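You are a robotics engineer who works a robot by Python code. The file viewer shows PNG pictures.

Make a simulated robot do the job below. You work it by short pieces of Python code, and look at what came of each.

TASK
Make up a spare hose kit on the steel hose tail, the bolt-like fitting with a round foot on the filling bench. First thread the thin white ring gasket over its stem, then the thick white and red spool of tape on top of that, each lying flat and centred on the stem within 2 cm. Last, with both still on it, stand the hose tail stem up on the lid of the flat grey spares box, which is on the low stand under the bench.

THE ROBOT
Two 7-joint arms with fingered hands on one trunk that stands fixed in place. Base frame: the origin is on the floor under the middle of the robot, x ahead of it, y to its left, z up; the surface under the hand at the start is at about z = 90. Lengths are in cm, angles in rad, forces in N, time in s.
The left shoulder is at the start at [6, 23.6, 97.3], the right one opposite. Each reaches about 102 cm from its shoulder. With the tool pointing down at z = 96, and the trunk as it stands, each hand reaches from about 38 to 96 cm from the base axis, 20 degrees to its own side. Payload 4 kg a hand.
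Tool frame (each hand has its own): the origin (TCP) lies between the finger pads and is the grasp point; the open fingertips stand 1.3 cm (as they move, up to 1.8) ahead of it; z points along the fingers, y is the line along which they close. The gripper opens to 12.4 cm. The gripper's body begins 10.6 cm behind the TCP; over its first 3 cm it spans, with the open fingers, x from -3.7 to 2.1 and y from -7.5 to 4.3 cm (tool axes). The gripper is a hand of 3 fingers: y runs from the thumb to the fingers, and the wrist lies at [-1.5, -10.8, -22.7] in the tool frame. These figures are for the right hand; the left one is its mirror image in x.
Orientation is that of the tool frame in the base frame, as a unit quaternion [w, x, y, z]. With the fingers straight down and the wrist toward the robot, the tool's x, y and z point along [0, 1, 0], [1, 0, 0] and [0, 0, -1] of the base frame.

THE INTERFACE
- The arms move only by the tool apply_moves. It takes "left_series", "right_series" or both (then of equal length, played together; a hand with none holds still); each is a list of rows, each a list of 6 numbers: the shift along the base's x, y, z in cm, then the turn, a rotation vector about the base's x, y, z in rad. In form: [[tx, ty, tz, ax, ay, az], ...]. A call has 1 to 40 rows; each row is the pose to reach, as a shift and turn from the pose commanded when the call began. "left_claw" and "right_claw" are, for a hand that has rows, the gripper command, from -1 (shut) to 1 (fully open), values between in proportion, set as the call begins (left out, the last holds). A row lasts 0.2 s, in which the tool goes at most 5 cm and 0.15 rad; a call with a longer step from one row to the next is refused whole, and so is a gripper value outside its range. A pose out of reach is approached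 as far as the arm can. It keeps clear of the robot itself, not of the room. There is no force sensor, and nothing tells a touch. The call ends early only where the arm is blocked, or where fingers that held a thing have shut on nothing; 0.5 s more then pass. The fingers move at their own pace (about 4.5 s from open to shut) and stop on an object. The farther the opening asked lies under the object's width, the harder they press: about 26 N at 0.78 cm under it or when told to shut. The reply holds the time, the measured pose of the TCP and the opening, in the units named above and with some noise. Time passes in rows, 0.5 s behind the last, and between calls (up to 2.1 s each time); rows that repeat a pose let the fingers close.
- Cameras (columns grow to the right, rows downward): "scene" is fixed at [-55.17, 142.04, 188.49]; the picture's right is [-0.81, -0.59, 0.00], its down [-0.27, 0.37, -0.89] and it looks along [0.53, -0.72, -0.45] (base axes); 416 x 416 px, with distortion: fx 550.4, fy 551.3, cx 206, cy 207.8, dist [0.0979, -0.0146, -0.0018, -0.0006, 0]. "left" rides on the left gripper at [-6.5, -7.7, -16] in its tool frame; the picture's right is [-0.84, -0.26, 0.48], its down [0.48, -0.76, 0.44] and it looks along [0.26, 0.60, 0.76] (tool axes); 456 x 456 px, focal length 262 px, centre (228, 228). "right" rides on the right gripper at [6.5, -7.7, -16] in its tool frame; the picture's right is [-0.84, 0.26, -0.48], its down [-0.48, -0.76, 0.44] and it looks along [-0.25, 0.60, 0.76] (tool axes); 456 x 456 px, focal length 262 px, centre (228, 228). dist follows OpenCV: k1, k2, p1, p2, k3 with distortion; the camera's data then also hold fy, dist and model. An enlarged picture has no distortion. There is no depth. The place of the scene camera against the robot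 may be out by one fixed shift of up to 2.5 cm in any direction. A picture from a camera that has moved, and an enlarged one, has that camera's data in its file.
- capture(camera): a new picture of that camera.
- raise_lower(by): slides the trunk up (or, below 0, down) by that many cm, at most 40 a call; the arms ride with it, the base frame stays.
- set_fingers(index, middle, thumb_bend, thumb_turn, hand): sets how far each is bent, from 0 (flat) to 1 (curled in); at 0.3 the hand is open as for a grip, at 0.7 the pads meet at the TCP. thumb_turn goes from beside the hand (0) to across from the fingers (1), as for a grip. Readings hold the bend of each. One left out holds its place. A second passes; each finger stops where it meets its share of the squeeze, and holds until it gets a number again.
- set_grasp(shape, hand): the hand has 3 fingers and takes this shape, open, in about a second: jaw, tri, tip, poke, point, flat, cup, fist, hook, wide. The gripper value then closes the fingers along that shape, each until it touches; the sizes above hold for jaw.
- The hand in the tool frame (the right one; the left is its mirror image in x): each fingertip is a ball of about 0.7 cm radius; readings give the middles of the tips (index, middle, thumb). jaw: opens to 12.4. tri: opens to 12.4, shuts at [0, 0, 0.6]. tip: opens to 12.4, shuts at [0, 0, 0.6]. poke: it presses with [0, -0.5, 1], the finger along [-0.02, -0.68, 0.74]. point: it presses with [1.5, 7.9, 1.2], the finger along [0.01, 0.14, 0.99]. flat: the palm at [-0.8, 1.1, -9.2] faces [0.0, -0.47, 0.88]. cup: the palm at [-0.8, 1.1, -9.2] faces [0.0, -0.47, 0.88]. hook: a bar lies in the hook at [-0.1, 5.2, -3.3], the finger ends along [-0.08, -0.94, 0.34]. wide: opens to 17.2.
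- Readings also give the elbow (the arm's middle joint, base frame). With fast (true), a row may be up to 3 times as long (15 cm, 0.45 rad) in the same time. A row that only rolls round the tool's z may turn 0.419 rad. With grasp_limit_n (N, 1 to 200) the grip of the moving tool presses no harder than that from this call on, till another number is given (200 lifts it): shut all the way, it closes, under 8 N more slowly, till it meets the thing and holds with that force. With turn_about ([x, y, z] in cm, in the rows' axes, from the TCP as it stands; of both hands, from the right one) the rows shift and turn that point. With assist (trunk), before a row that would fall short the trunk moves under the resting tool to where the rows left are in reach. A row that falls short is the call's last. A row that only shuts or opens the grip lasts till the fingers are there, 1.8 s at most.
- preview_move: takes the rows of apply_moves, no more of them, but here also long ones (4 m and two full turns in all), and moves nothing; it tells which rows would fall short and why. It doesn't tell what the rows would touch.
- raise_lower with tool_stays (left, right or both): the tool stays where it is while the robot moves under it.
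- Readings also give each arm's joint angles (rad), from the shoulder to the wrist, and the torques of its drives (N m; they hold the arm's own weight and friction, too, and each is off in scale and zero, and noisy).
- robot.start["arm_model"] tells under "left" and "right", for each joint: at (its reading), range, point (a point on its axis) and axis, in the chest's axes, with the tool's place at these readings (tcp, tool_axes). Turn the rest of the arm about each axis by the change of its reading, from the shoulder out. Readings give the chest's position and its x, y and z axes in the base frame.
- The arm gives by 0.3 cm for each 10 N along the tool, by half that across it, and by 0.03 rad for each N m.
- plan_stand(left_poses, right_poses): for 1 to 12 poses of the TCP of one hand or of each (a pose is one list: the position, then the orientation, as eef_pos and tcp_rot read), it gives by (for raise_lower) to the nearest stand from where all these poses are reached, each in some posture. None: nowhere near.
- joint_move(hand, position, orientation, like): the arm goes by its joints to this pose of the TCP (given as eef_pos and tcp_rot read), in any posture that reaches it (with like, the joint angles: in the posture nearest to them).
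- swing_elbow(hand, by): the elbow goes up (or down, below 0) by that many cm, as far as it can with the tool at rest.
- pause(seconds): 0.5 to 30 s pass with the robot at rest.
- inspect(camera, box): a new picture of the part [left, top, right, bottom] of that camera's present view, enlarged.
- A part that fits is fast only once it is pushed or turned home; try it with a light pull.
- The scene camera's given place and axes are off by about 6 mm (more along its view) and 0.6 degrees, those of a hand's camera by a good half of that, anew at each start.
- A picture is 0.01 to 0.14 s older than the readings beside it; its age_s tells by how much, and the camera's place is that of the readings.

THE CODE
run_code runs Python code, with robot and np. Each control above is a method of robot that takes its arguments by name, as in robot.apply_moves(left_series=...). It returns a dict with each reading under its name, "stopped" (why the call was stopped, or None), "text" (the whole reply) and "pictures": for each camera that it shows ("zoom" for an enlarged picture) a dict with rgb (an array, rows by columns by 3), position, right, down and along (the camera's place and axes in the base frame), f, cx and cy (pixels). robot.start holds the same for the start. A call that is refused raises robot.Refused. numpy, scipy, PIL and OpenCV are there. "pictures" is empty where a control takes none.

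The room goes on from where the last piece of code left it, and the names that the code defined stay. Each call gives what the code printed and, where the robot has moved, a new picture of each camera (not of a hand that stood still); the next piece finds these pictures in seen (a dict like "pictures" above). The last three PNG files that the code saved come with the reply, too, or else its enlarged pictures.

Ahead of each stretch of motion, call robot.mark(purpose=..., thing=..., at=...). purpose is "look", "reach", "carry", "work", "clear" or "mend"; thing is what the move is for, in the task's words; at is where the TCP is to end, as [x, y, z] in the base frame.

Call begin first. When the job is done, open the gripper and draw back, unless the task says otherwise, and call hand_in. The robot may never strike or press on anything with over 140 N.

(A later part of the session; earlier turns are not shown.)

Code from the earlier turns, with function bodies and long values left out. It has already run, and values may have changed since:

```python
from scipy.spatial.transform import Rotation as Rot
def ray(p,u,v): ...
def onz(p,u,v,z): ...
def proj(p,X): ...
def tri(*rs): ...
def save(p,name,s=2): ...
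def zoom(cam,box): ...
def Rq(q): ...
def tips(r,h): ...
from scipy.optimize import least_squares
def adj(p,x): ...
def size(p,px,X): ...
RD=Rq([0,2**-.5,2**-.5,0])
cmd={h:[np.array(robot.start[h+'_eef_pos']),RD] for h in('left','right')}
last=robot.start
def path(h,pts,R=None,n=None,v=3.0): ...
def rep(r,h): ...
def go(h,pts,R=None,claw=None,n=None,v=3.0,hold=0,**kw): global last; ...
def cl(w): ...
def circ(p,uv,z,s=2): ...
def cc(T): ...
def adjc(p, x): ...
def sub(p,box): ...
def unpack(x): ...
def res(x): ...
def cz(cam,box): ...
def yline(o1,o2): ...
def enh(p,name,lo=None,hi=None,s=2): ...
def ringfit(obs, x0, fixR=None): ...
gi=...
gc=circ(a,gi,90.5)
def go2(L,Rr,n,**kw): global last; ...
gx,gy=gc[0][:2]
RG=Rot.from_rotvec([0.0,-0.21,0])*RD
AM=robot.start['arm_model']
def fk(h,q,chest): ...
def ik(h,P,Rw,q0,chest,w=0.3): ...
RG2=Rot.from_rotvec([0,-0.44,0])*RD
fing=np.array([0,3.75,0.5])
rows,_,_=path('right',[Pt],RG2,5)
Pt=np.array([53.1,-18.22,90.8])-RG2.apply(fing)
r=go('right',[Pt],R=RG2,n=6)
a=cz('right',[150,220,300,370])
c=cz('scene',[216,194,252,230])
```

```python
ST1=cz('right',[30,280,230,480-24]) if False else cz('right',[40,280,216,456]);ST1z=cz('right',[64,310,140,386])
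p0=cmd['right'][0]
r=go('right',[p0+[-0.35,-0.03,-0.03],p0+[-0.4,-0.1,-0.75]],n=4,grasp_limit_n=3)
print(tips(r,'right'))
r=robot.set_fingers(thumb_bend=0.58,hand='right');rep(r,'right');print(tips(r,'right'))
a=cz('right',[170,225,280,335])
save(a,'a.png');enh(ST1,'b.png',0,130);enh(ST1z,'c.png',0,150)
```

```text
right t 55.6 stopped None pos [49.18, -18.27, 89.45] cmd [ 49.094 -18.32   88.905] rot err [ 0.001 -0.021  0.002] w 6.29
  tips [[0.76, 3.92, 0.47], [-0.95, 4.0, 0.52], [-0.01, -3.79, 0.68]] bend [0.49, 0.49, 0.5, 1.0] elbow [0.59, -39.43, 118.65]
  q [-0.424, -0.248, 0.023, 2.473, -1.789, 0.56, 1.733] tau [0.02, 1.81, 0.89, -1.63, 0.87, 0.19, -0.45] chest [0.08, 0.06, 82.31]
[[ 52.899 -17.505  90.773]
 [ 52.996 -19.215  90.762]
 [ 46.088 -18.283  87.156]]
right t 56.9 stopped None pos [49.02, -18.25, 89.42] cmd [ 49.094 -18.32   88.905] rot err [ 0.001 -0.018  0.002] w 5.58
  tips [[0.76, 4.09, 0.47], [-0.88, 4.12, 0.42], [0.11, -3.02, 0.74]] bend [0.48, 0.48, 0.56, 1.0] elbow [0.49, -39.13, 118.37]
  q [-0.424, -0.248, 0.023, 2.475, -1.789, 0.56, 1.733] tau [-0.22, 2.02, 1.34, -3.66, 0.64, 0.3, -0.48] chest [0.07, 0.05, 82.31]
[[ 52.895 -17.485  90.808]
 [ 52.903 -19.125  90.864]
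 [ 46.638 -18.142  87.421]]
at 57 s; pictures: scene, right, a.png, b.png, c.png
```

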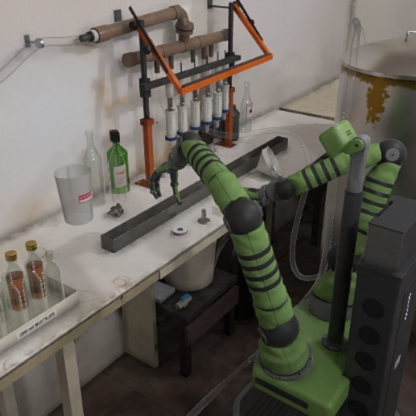

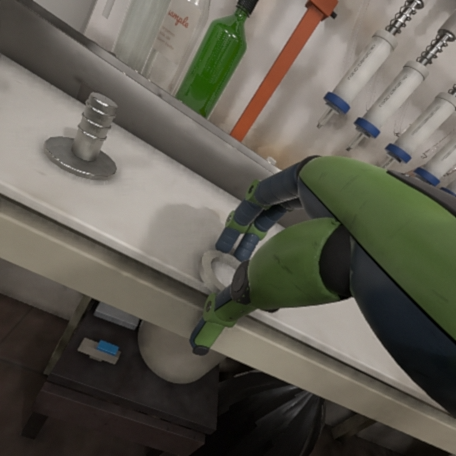

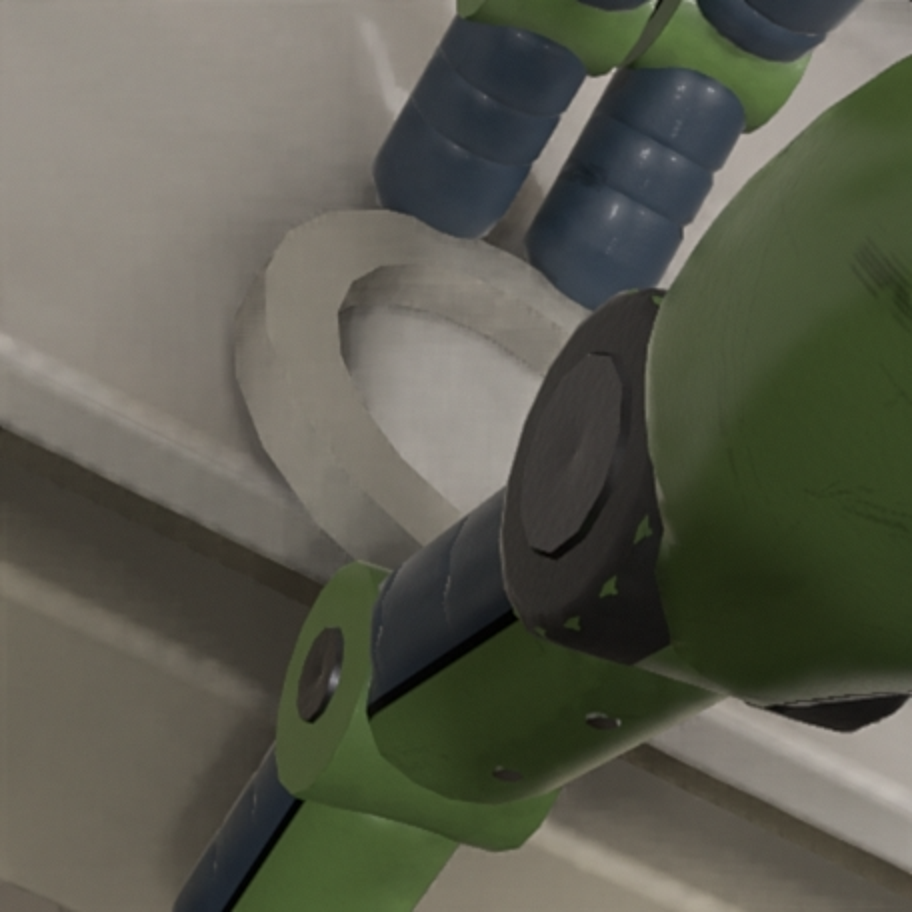

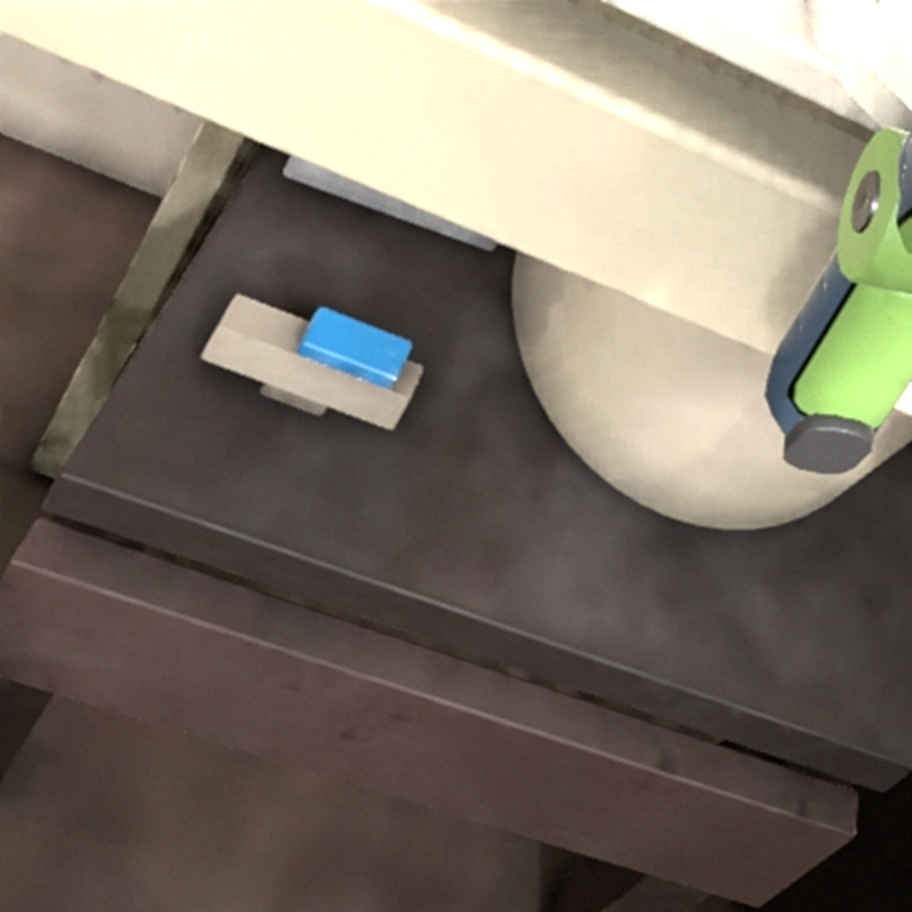

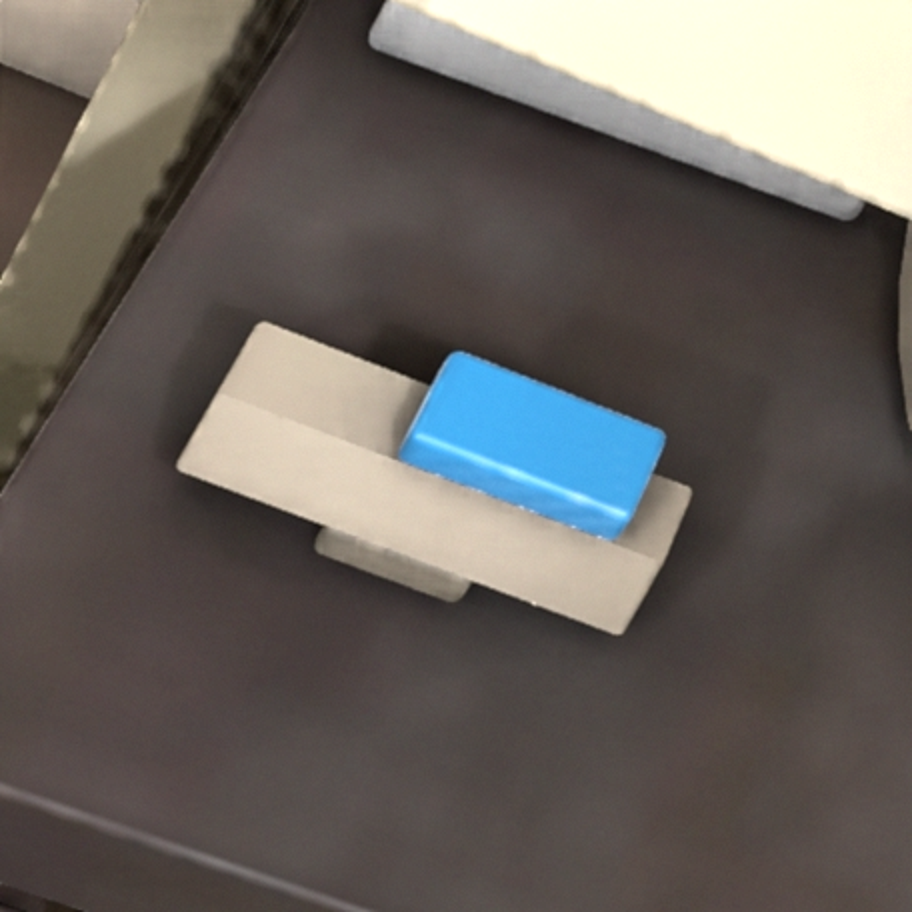

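```python
a_before=a
robot.mark(purpose='carry',thing='thin white ring gasket',at=[54.3,-4.9,92.5])
p0=cmd['right'][0]
r=go('right',[[p0[0]+0.05,p0[1]+0.05,90.6]],n=5)
print(tips(r,'right'))
a=cz('right',[170,225,280,335])
save(a,'a.png')
save(np.clip(128+2*(a['rgb'].astype(int)-a_before['rgb']),0,255).astype(np.uint8),'b.png')
```

```text
right t 58.2 stopped None pos [49.17, -18.29, 90.68] cmd [ 49.144 -18.27   90.6  ] rot err [ 0.001 -0.003  0.   ] w 5.55
  tips [[0.76, 4.09, 0.47], [-0.9, 4.15, 0.46], [0.1, -2.9, 0.65]] bend [0.48, 0.48, 0.57, 1.0] elbow [0.41, -39.26, 118.41]
  q [-0.424, -0.257, 0.035, 2.435, -1.674, 0.56, 1.618] tau [-2.17, -1.94, 3.72, -8.04, -0.25, 0.34, -0.39] chest [0.11, 0.04, 82.3]
[[ 53.066 -17.531  92.011]
 [ 53.116 -19.191  92.043]
 [ 46.829 -18.188  88.849]]
at 58 s; pictures: scene, right, a.png, b.png
```

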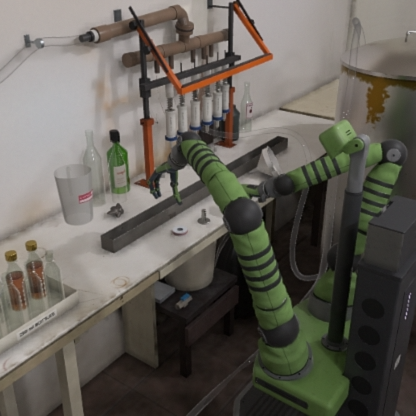

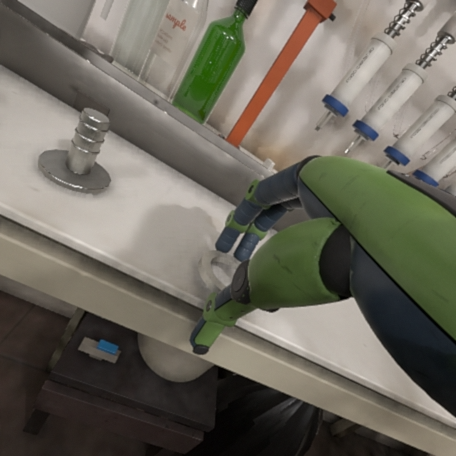

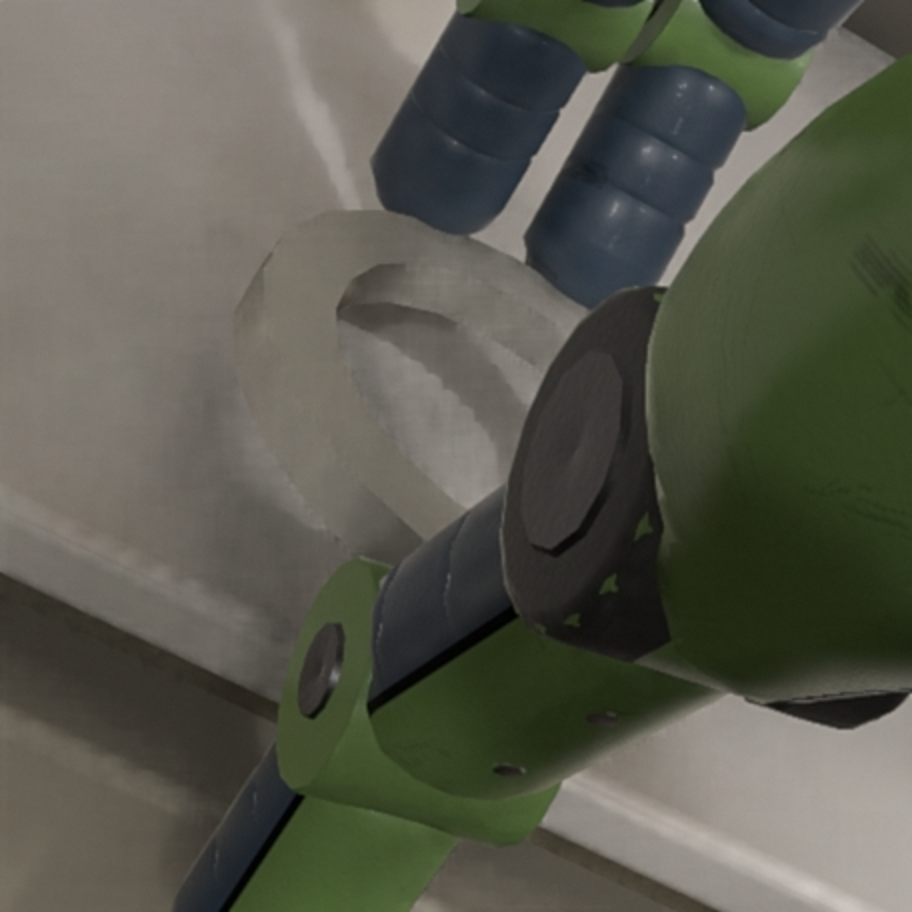

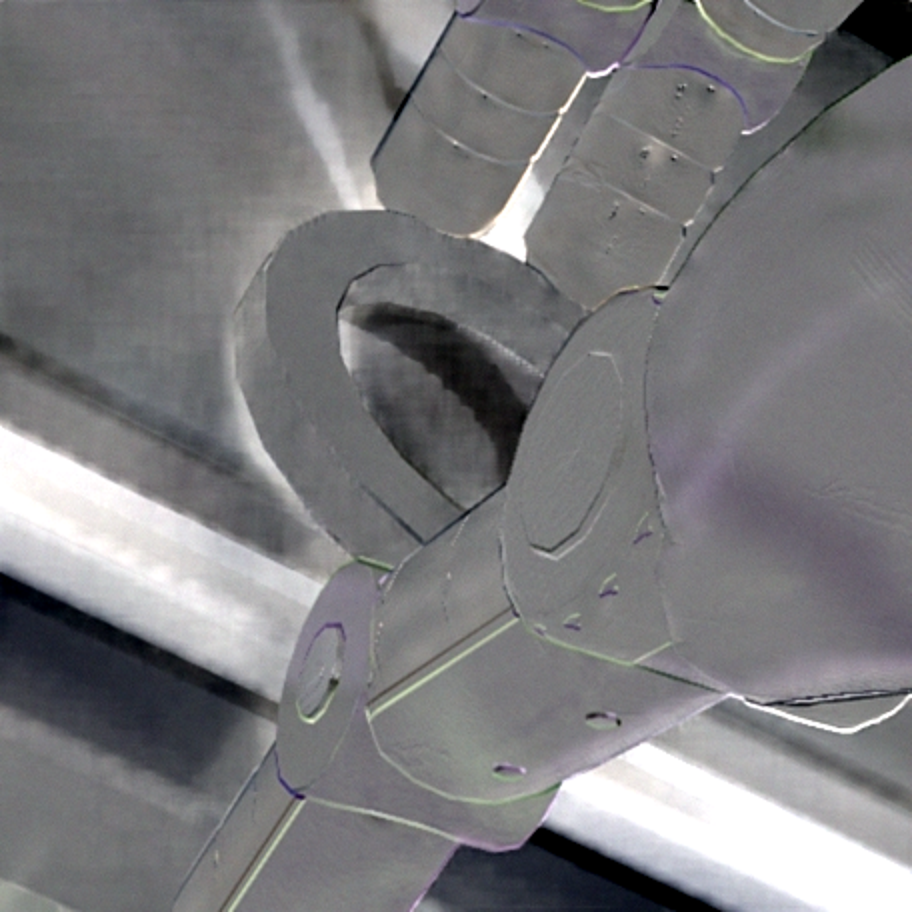

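```python
o_top=[(385,209),(340,210),(297,227),(272,255),(264,300),(428,226),(485,240),(535,270),(578,304)]
i_top=[(405,264),(382,266),(352,281),(338,312),(345,362),(367,415),(410,470),(455,508)]
x,e=ringfit([(a,o_top,2.52,0),(a,i_top,1.8,0),(a,[(234,325),(238,378),(262,440),(300,497)],2.52,.5)],[50,-18.3,91.7]);print(x,e,x[:3]-r['right_eef_pos'])
a_before=a
r=go('right',[[49.3,-18.0,93.3],[52.5,-14,95.4],[54.1,-8.5,95.7],[54.1,-4.85,95.4]],n=11)
print(tips(r,'right'))
a=cz('right',[170,225,280,335]);c=cz('scene',[182,186,226,230])
save(a,'a.png');save(c,'c.png')
```

```text
[ 50.561 -18.5    91.463   0.052  -0.009] 0.027924922590969542 [ 1.391 -0.21   0.783]
right t 60.8 stopped None pos [54.23, -4.58, 95.18] cmd [54.1  -4.85 95.4 ] rot err [ 0.001 -0.003  0.   ] w 5.55
  tips [[0.76, 4.09, 0.47], [-0.9, 4.15, 0.46], [0.1, -2.9, 0.65]] bend [0.48, 0.48, 0.57, 1.0] elbow [10.96, -33.51, 120.44]
  q [-0.539, 0.058, 0.209, 2.129, -1.524, 0.81, 1.618] tau [-3.61, -8.32, 3.42, -8.15, -0.58, 0.31, -0.34] chest [0.14, 0.07, 82.3]
[[58.126 -3.821 96.511]
 [58.176 -5.481 96.543]
 [51.889 -4.478 93.349]]
at 61 s; pictures: scene, right, a.png, c.png
```

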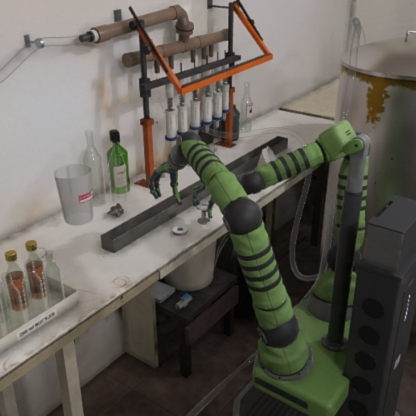

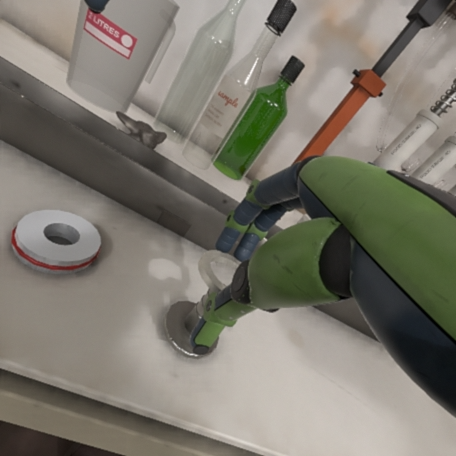

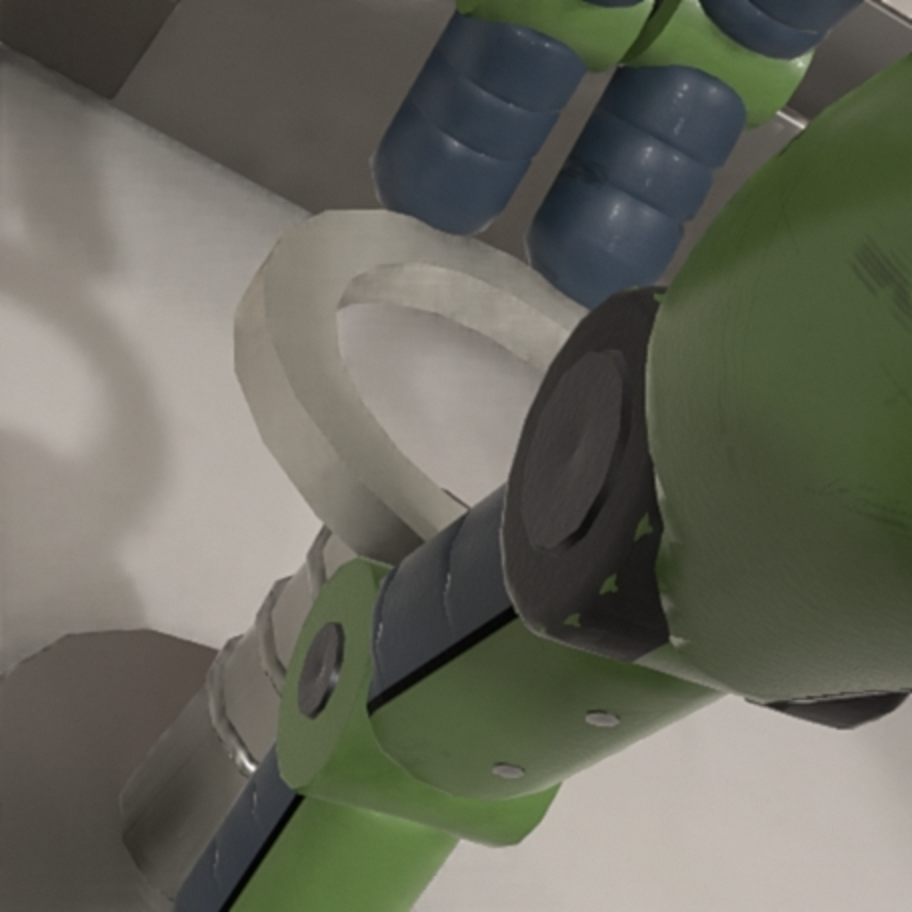

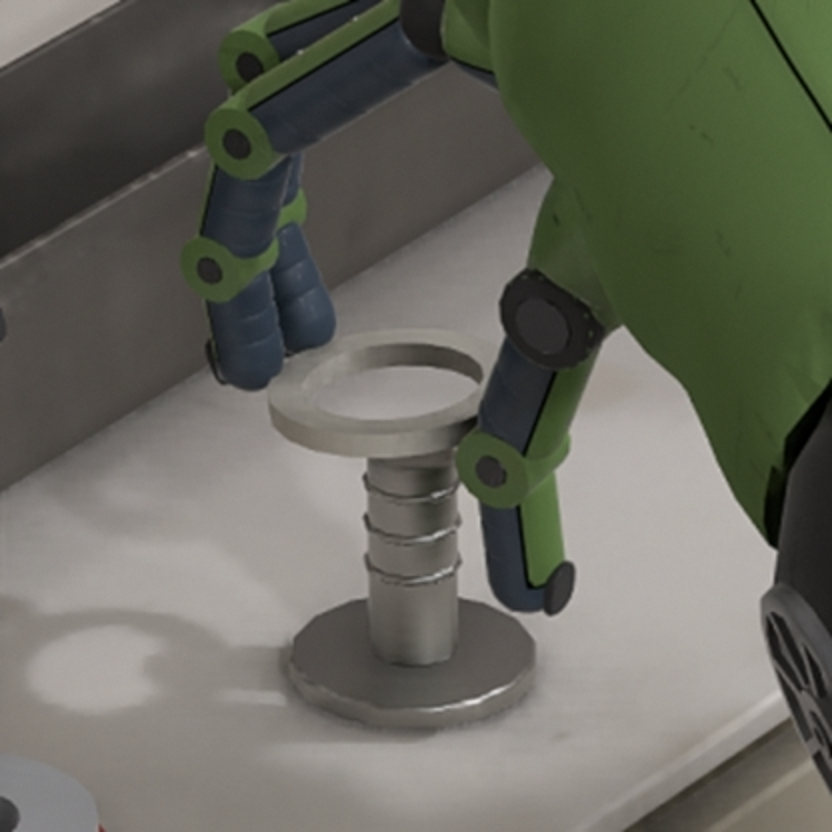

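```python
o_top=[(383,209),(331,210),(292,228),(268,262),(265,318),(280,375),(312,430),(355,482),(428,226),(485,240),(535,270),(578,304)]
i_top=[(410,262),(380,266),(352,281),(338,312),(345,362),(370,420),(410,470),(455,508)]
so=[(268,395),(277,370),(310,348),(360,333),(420,329),(470,336),(276,413),(312,428),(360,433),(412,431),(462,421)]
x,e=ringfit([(a,o_top,2.52,0),(a,i_top,1.8,0),(a,[(234,315),(236,370),(262,440),(290,485)],2.52,.5),(c,so,2.52,0)],[55.3,-4.6,96.2]);print(x,e,x[:3]-r['right_eef_pos'])
print(onz(c,412/2,657/2,90.4))
SP1=cz('right',[5,190,110,295]);save(SP1,'a.png')
SP2=cz('left',[305,265,385,345]);save(SP2,'b.png')
```

```text
[55.143 -4.781 96.495  0.079  0.014] 0.10265428184889938 [ 0.913 -0.201  1.315]
[54.934 -4.811 90.4  ]
at 61 s; pictures: a.png, b.png
```

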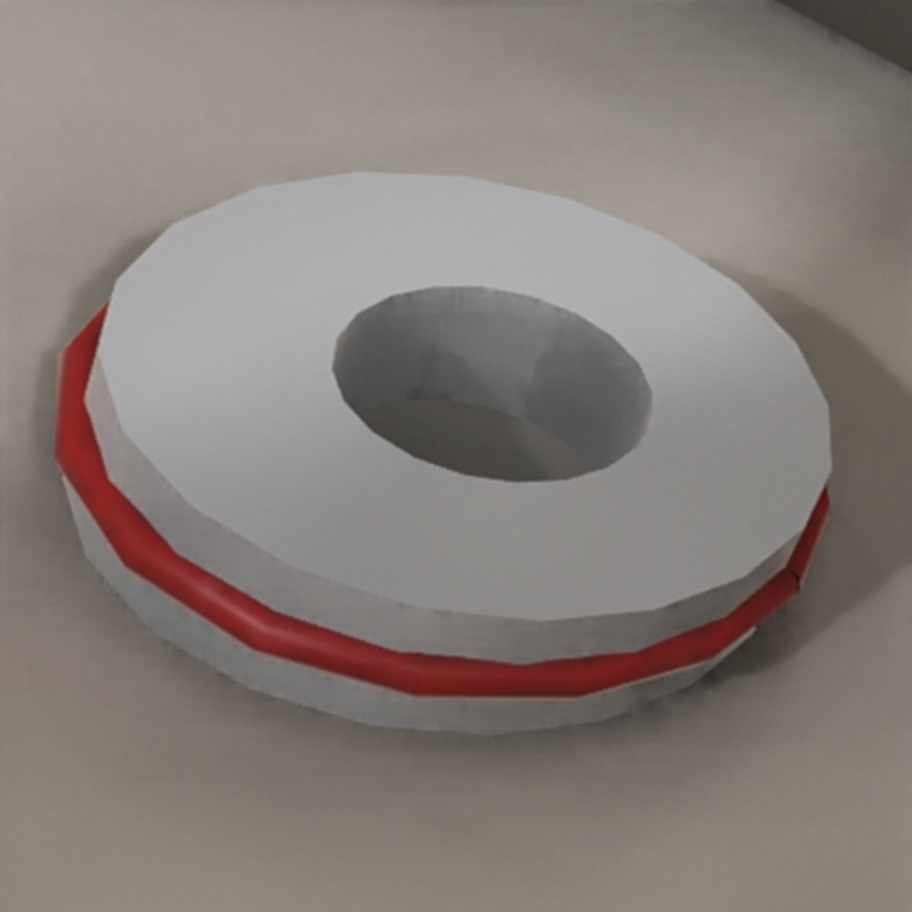

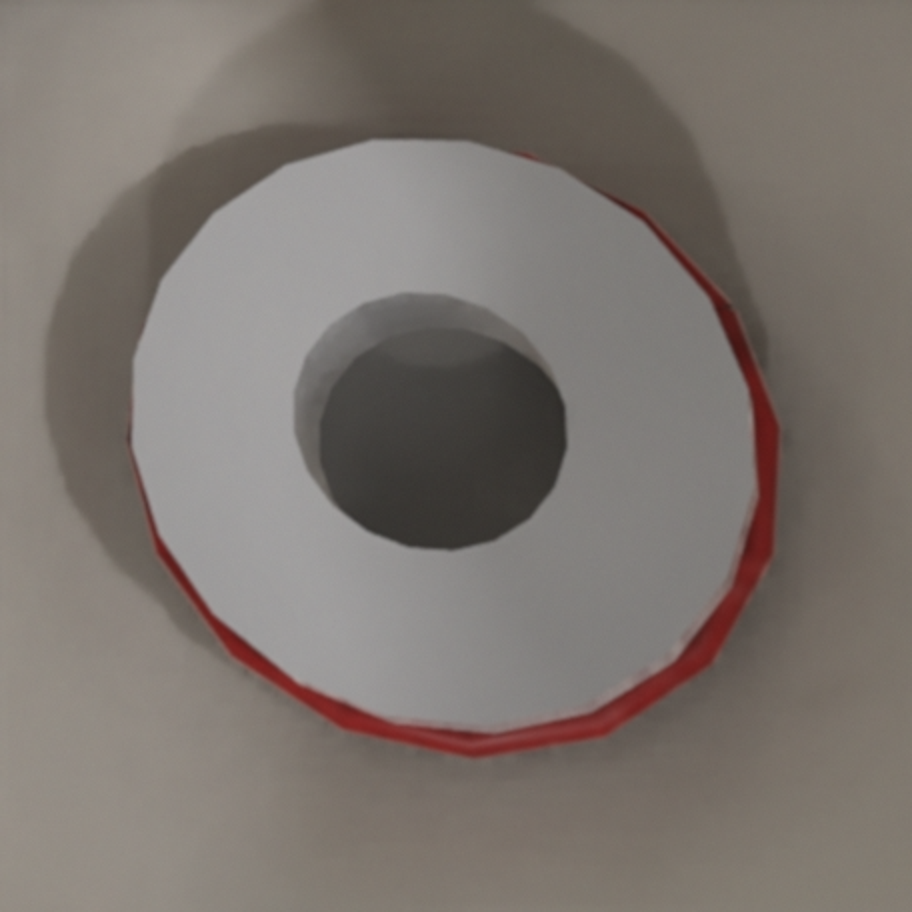

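```python
goff=np.array([1.05,-0.08,1.0]);dR=Rot.from_rotvec([0,0.33,0])
Pend=np.array([55.05,-4.88,92.55])-dR.apply(goff)
off=cmd['right'][0]-np.array(r['right_eef_pos']);print(Pend,off)
off[2]=0.1
r=go('right',[np.array([54.0,-4.8,94.6])+off*[.5,.7,1],Pend+off*[.5,.7,1]],R=dR*RG2,n=7)
print(tips(r,'right'))
a=cz('right',[170,225,290,345]);c=cz('scene',[182,186,226,230])
save(a,'a.png');save(c,'c.png')
```

```text
[53.733 -4.8   91.944] [-0.13 -0.27  0.22]
right t 62.7 stopped None pos [53.63, -4.96, 92.03] cmd [53.668 -4.989 92.044] rot err [0.001 0.001 0.003] w 5.55
  tips [[0.76, 4.09, 0.47], [-0.9, 4.15, 0.46], [0.1, -2.9, 0.65]] bend [0.48, 0.48, 0.57, 1.0] elbow [13.9, -31.89, 120.59]
  q [-0.476, 0.145, 0.199, 1.958, -1.031, 0.843, 1.176] tau [-3.72, -11.33, 3.58, -7.59, -0.38, -0.25, -0.4] chest [0.15, 0.07, 82.3]
[[57.745 -4.188 92.009]
 [57.808 -5.848 92.023]
 [50.818 -4.867 91.069]]
at 63 s; pictures: scene, right, a.png, c.png
```

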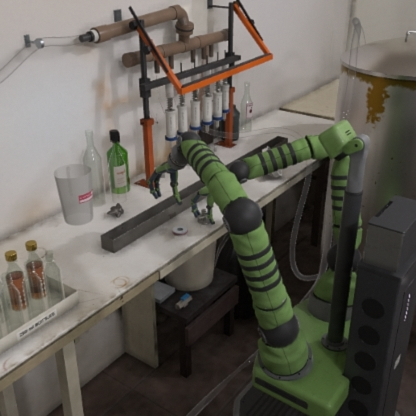

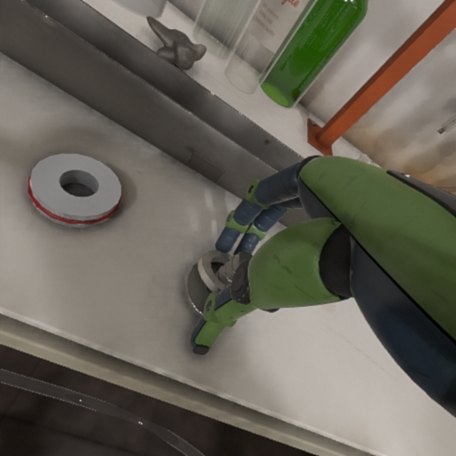

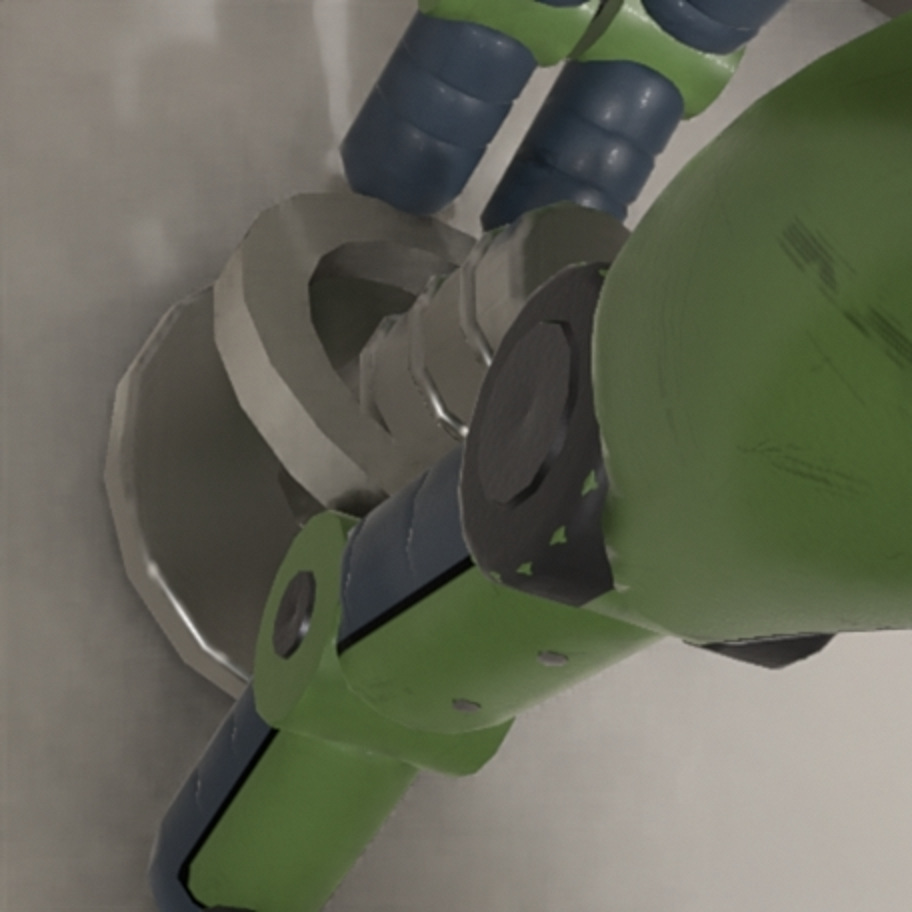

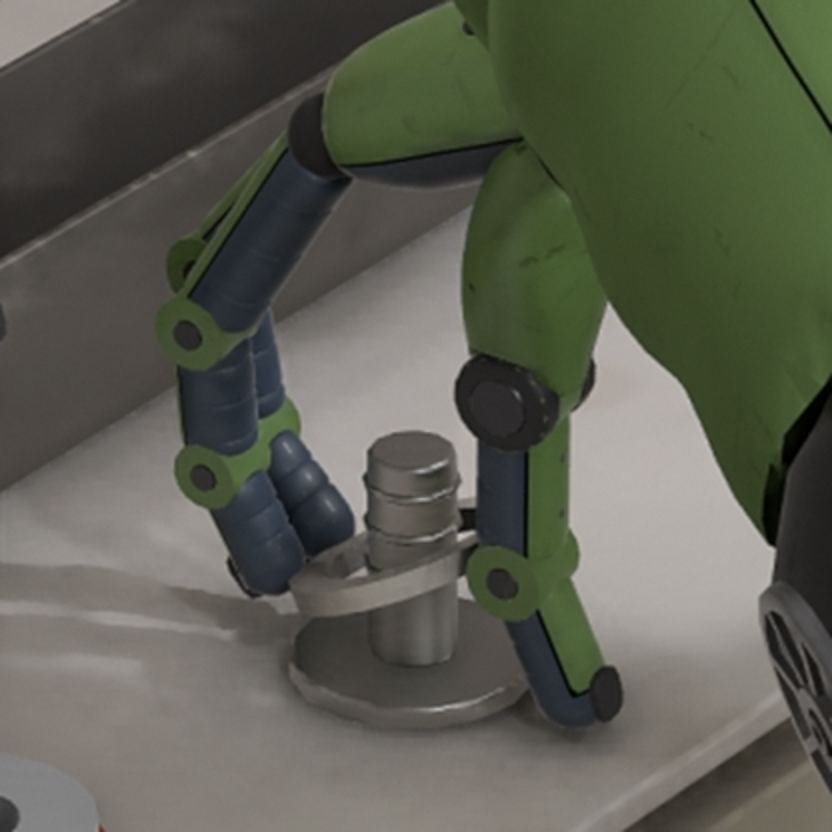

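```python
s2o=[(375,140),(468,142),(560,169),(643,222),(711,296),(752,392),(760,495),(290,163),(215,212),(162,279),(134,360),(132,448),(159,537),(217,620),(297,683)]
s2i=[(410,292),(370,301),(335,322),(308,355),(294,395),(298,440),(318,487),(357,525),(408,546),(455,549),(500,537),(535,513),(560,475),(567,430),(553,378),(520,332),(460,297)]
s1o=[(358,172),(463,176),(570,199),(665,238),(742,289),(796,347),(827,407),(831,467),(258,187),(174,223),(117,280),(97,350)]
s1i=[(480,286),(440,287),(395,296),(358,315),(335,345),(335,378),(362,420),(412,457),(470,477),(520,483),(575,478),(618,458),(645,427),(652,395),(635,360),(590,322),(540,298)]
for z in (91.3,91.5):print(circ(SP2,s2o,z),circ(SP2,s2i,z),circ(SP1,s1o,z),circ(SP1,s1i,z),sep='\n')
robot.mark(purpose='clear',thing='thin white ring gasket',at=[51,-27,103])
p0=cmd['right'][0]
r=go('right',[p0+[0.1,0,-0.2]],n=2,hold=2,claw=cl(7.6),grasp_limit_n=15)
c=cz('scene',[182,186,226,230]);save(c,'c.png')
```

```text
(array([57.227,  6.888, 91.3  ]), np.float64(2.7385291162544663), np.float64(0.008283839314097098))
(array([57.251,  6.89 , 91.3  ]), np.float64(1.1934232824704283), np.float64(0.007131782068328528))
(array([56.917,  7.052, 91.3  ]), np.float64(2.720674795898195), np.float64(0.006728431969619072))
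(array([56.911,  7.043, 91.3  ]), np.float64(1.1993723630616333), np.float64(0.012891418812685658))
(array([57.177,  6.882, 91.5  ]), np.float64(2.720735470604815), np.float64(0.008230014908689817))
(array([57.201,  6.885, 91.5  ]), np.float64(1.1856689917191245), np.float64(0.007085443177054636))
(array([56.703,  6.984, 91.5  ]), np.float64(2.685491603680883), np.float64(0.006641421307537961))
(array([56.697,  6.976, 91.5  ]), np.float64(1.1838623328102305), np.float64(0.012724709705549328))
right t 64.0 stopped None pos [53.83, -4.93, 91.79] cmd [53.768 -4.989 91.844] rot err [0.001 0.001 0.003] w 7.88
  tips [[0.78, 4.72, 0.51], [-0.96, 4.79, 0.51], [0.0, -4.71, 0.48]] bend [0.44, 0.44, 0.45, 0.99] elbow [13.98, -32.07, 120.49]
  q [-0.476, 0.147, 0.199, 1.96, -1.037, 0.84, 1.18] tau [-4.33, -11.0, 3.97, -7.7, -0.35, -0.14, -0.36] chest [0.14, 0.07, 82.3]
at 64 s; pictures: scene, right, c.png
```

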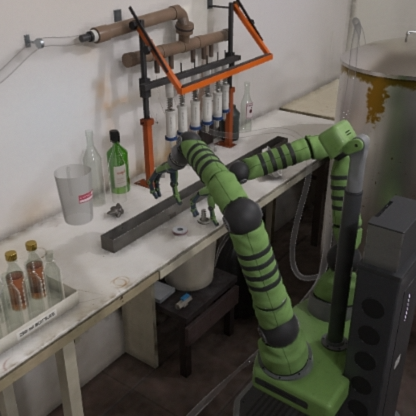

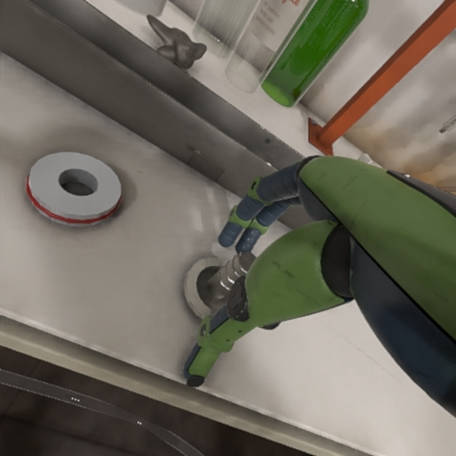

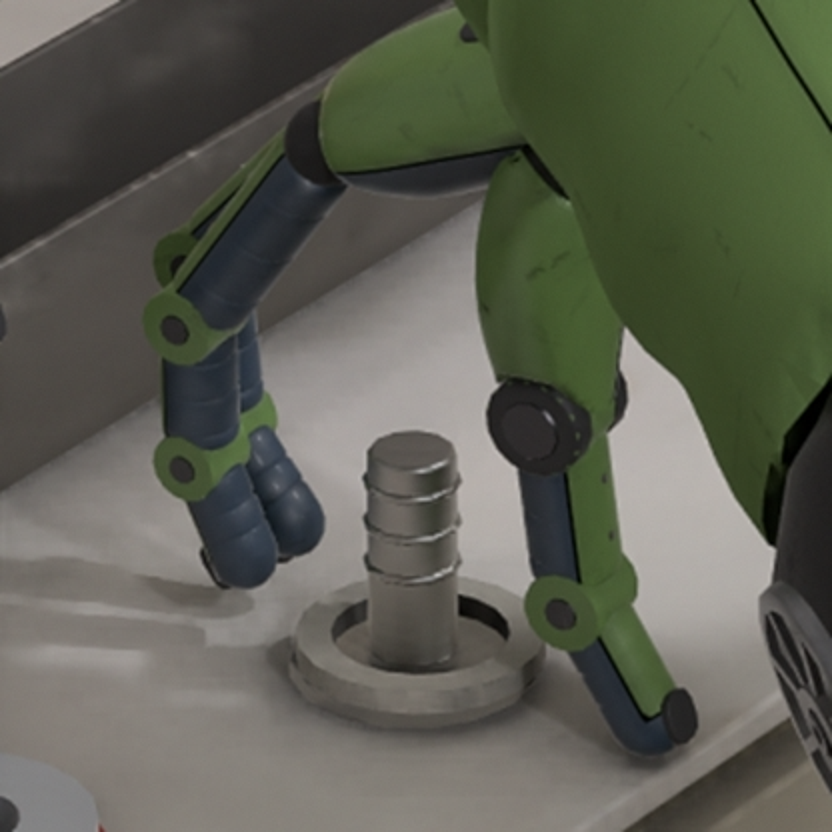

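```python
robot.mark(purpose='reach',thing='thick white and red spool of tape',at=[52.9,6.95,91.5])
r=robot.set_fingers(index=0.235,middle=0.235,thumb_bend=0.755,hand='left');rep(r,'left')
RS=Rot.from_rotvec([0,-0.25,0])*RD
r=go2(dict(pts=[[55.5,11.8,104.5],[53.3,8.2,99],[52.9,6.95,95]]),dict(pts=[[53.6,-5.4,95.5],[53,-9,98.5],[50,-27,103]],R=RS),n=14)
print(tips(r,'left'))
a=cz('left',[170,190,310,330]);c=cz('scene',[160,190,220,250])
save(a,'a.png');save(c,'c.png')
```

```text
left t 65.4 stopped None pos [57.08, 12.49, 106.04] cmd [ 57.12  12.43 106.14] rot err [0. 0. 0.] w 7.24
  tips [[-0.88, 7.4, 0.21], [0.87, 7.7, 0.42], [-0.37, -1.23, 1.02]] bend [0.28, 0.26, 0.62, 0.99] elbow [14.51, 32.04, 120.13]
  q [-0.545, 0.155, 0.014, 1.473, -0.649, 1.15, 0.6] tau [-4.42, -11.9, 2.95, -9.17, -0.65, -0.66, 0.1] chest [0.14, 0.07, 82.3]
left t 68.8 stopped None pos [52.84, 7.03, 94.97] cmd [52.9   6.95 95.  ] rot err [0. 0. 0.] w 5.9
  tips [[-0.94, 8.2, 0.05], [0.91, 8.53, 0.52], [-0.69, 0.95, 0.7]] bend [0.23, 0.23, 0.8, 0.99] elbow [13.33, 32.08, 120.92]
  q [-0.597, 0.124, 0.035, 1.847, -0.799, 0.941, 0.927] tau [-3.87, -11.56, 2.89, -10.09, -0.69, -0.44, 0.04] chest [0.11, 0.03, 82.3]
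right t 68.8 stopped None pos [50.08, -27.11, 102.95] cmd [ 50. -27. 103.] rot err [-0.001  0.     0.004] w 7.61
  tips [[0.78, 4.54, 0.5], [-0.81, 4.52, 0.53], [0.07, -4.57, 0.55]] bend [0.45, 0.45, 0.45, 0.99] elbow [-1.67, -39.87, 117.88]
  q [-0.358, -0.302, -0.033, 1.97, -0.724, 0.756, 0.501] tau [-1.32, -2.11, 4.15, -7.91, 0.02, -0.59, -0.33] chest [0.11, 0.03, 82.3]
[[61.04  6.09 94.92]
 [61.37  7.94 94.45]
 [53.79  6.34 94.27]]
at 69 s; pictures: scene, right, left, a.png, c.png
```

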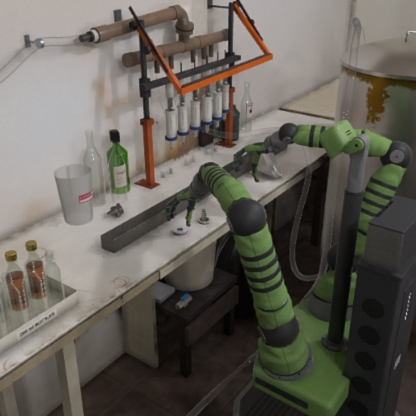

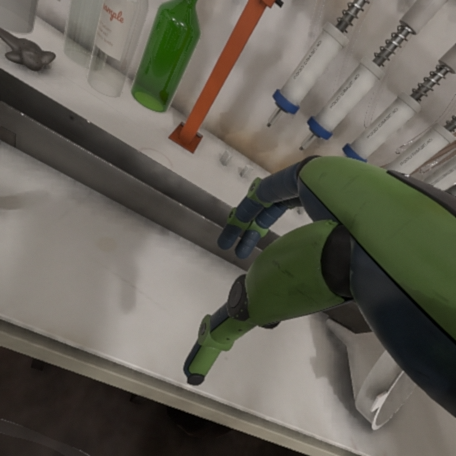

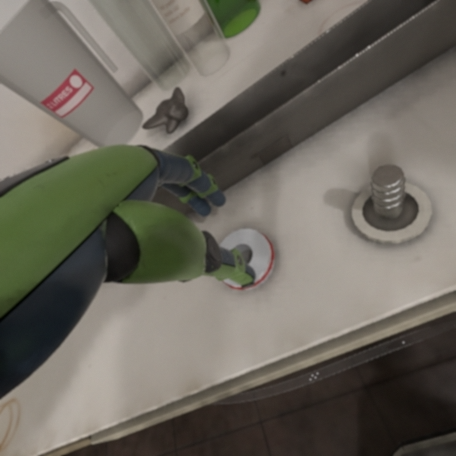

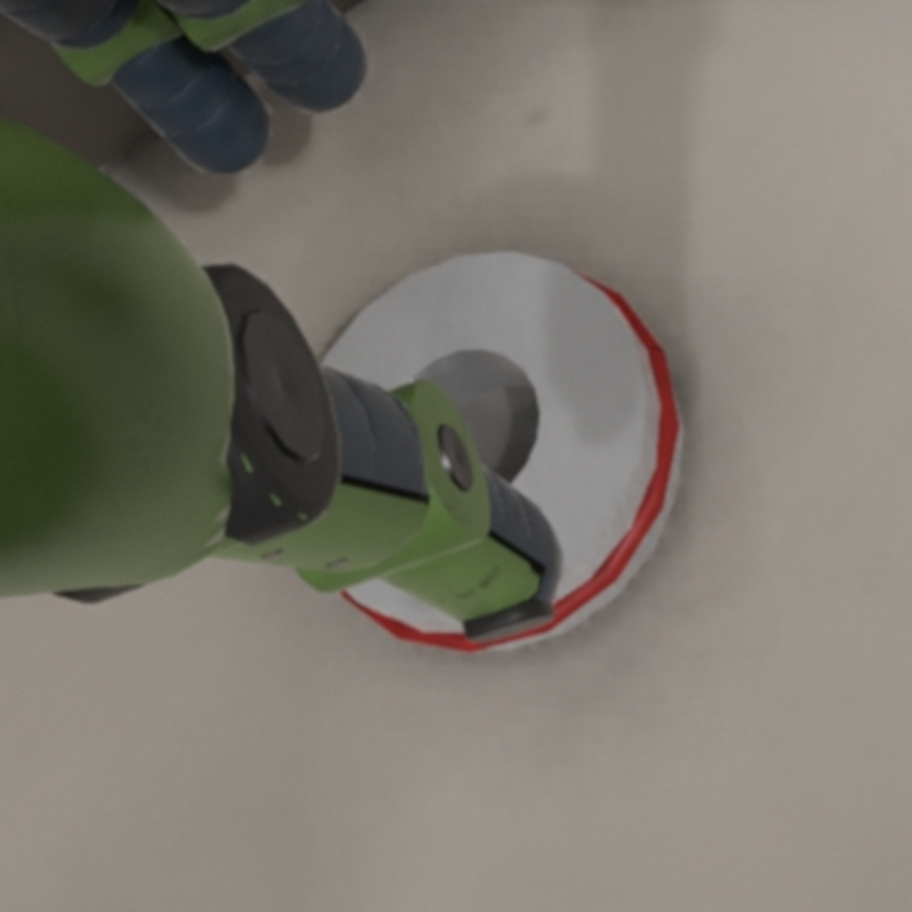

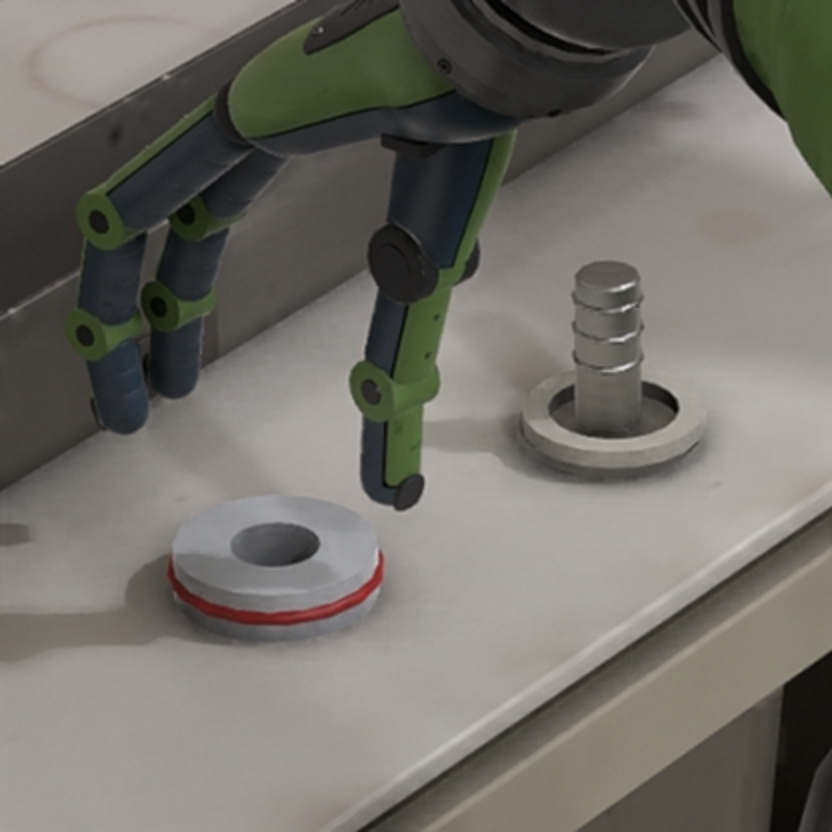

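```python
s3=[(345,325),(380,295),(420,270),(468,254),(520,252),(572,270),(615,305),(645,355),(659,412)]
print(circ(a,s3,91.35),onz(c,275.5/2,544/2,91.35))
print(proj(a,tips(r,'left'))*2,proj(c,tips(r,'left'))*2)
HL=cz('left',[342,155,438,251]);save(HL,'b.png')
r=robot.set_fingers(index=0.195,middle=0.21,hand='left')
RL=Rot.from_rotvec([0.08,0.03,0])*RD
r=go('left',[[52.4,6.95,93.6],[52.38,6.95,91.75]],R=RL,n=5,grasp_limit_n=10)
print(tips(r,'left'))
a=cz('left',[170,170,310,310]);c=cz('scene',[160,200,204,244])
save(a,'a.png');save(c,'c.png')
```

```text
(array([56.793,  7.203, 91.35 ]), np.float64(2.904475284699906), np.float64(0.020227054504598482)) [57.095  6.947 91.35 ]
[[319.646  53.013]
 [222.574 121.142]
 [481.038 539.531]] [[175.507 370.787]
 [121.769 409.806]
 [386.331 472.869]]
left t 71.3 stopped None pos [52.39, 7.0, 91.75] cmd [52.38  6.95 91.75] rot err [ 0.002 -0.002 -0.002] w 6.14
  tips [[-1.04, 9.04, -0.34], [1.06, 8.81, 0.45], [-0.76, 1.54, 0.62]] bend [0.19, 0.21, 0.9, 1.0] elbow [14.56, 31.04, 120.38]
  q [-0.611, 0.166, 0.033, 1.888, -0.862, 0.96, 0.974] tau [-3.86, -11.09, 2.56, -9.55, -0.86, -0.4, 0.11] chest [0.11, 0.02, 82.3]
[[61.433  5.933 91.748]
 [61.187  8.091 91.139]
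 [53.91   6.293 91.026]]
at 71 s; pictures: scene, left, b.png, a.png, c.png
```

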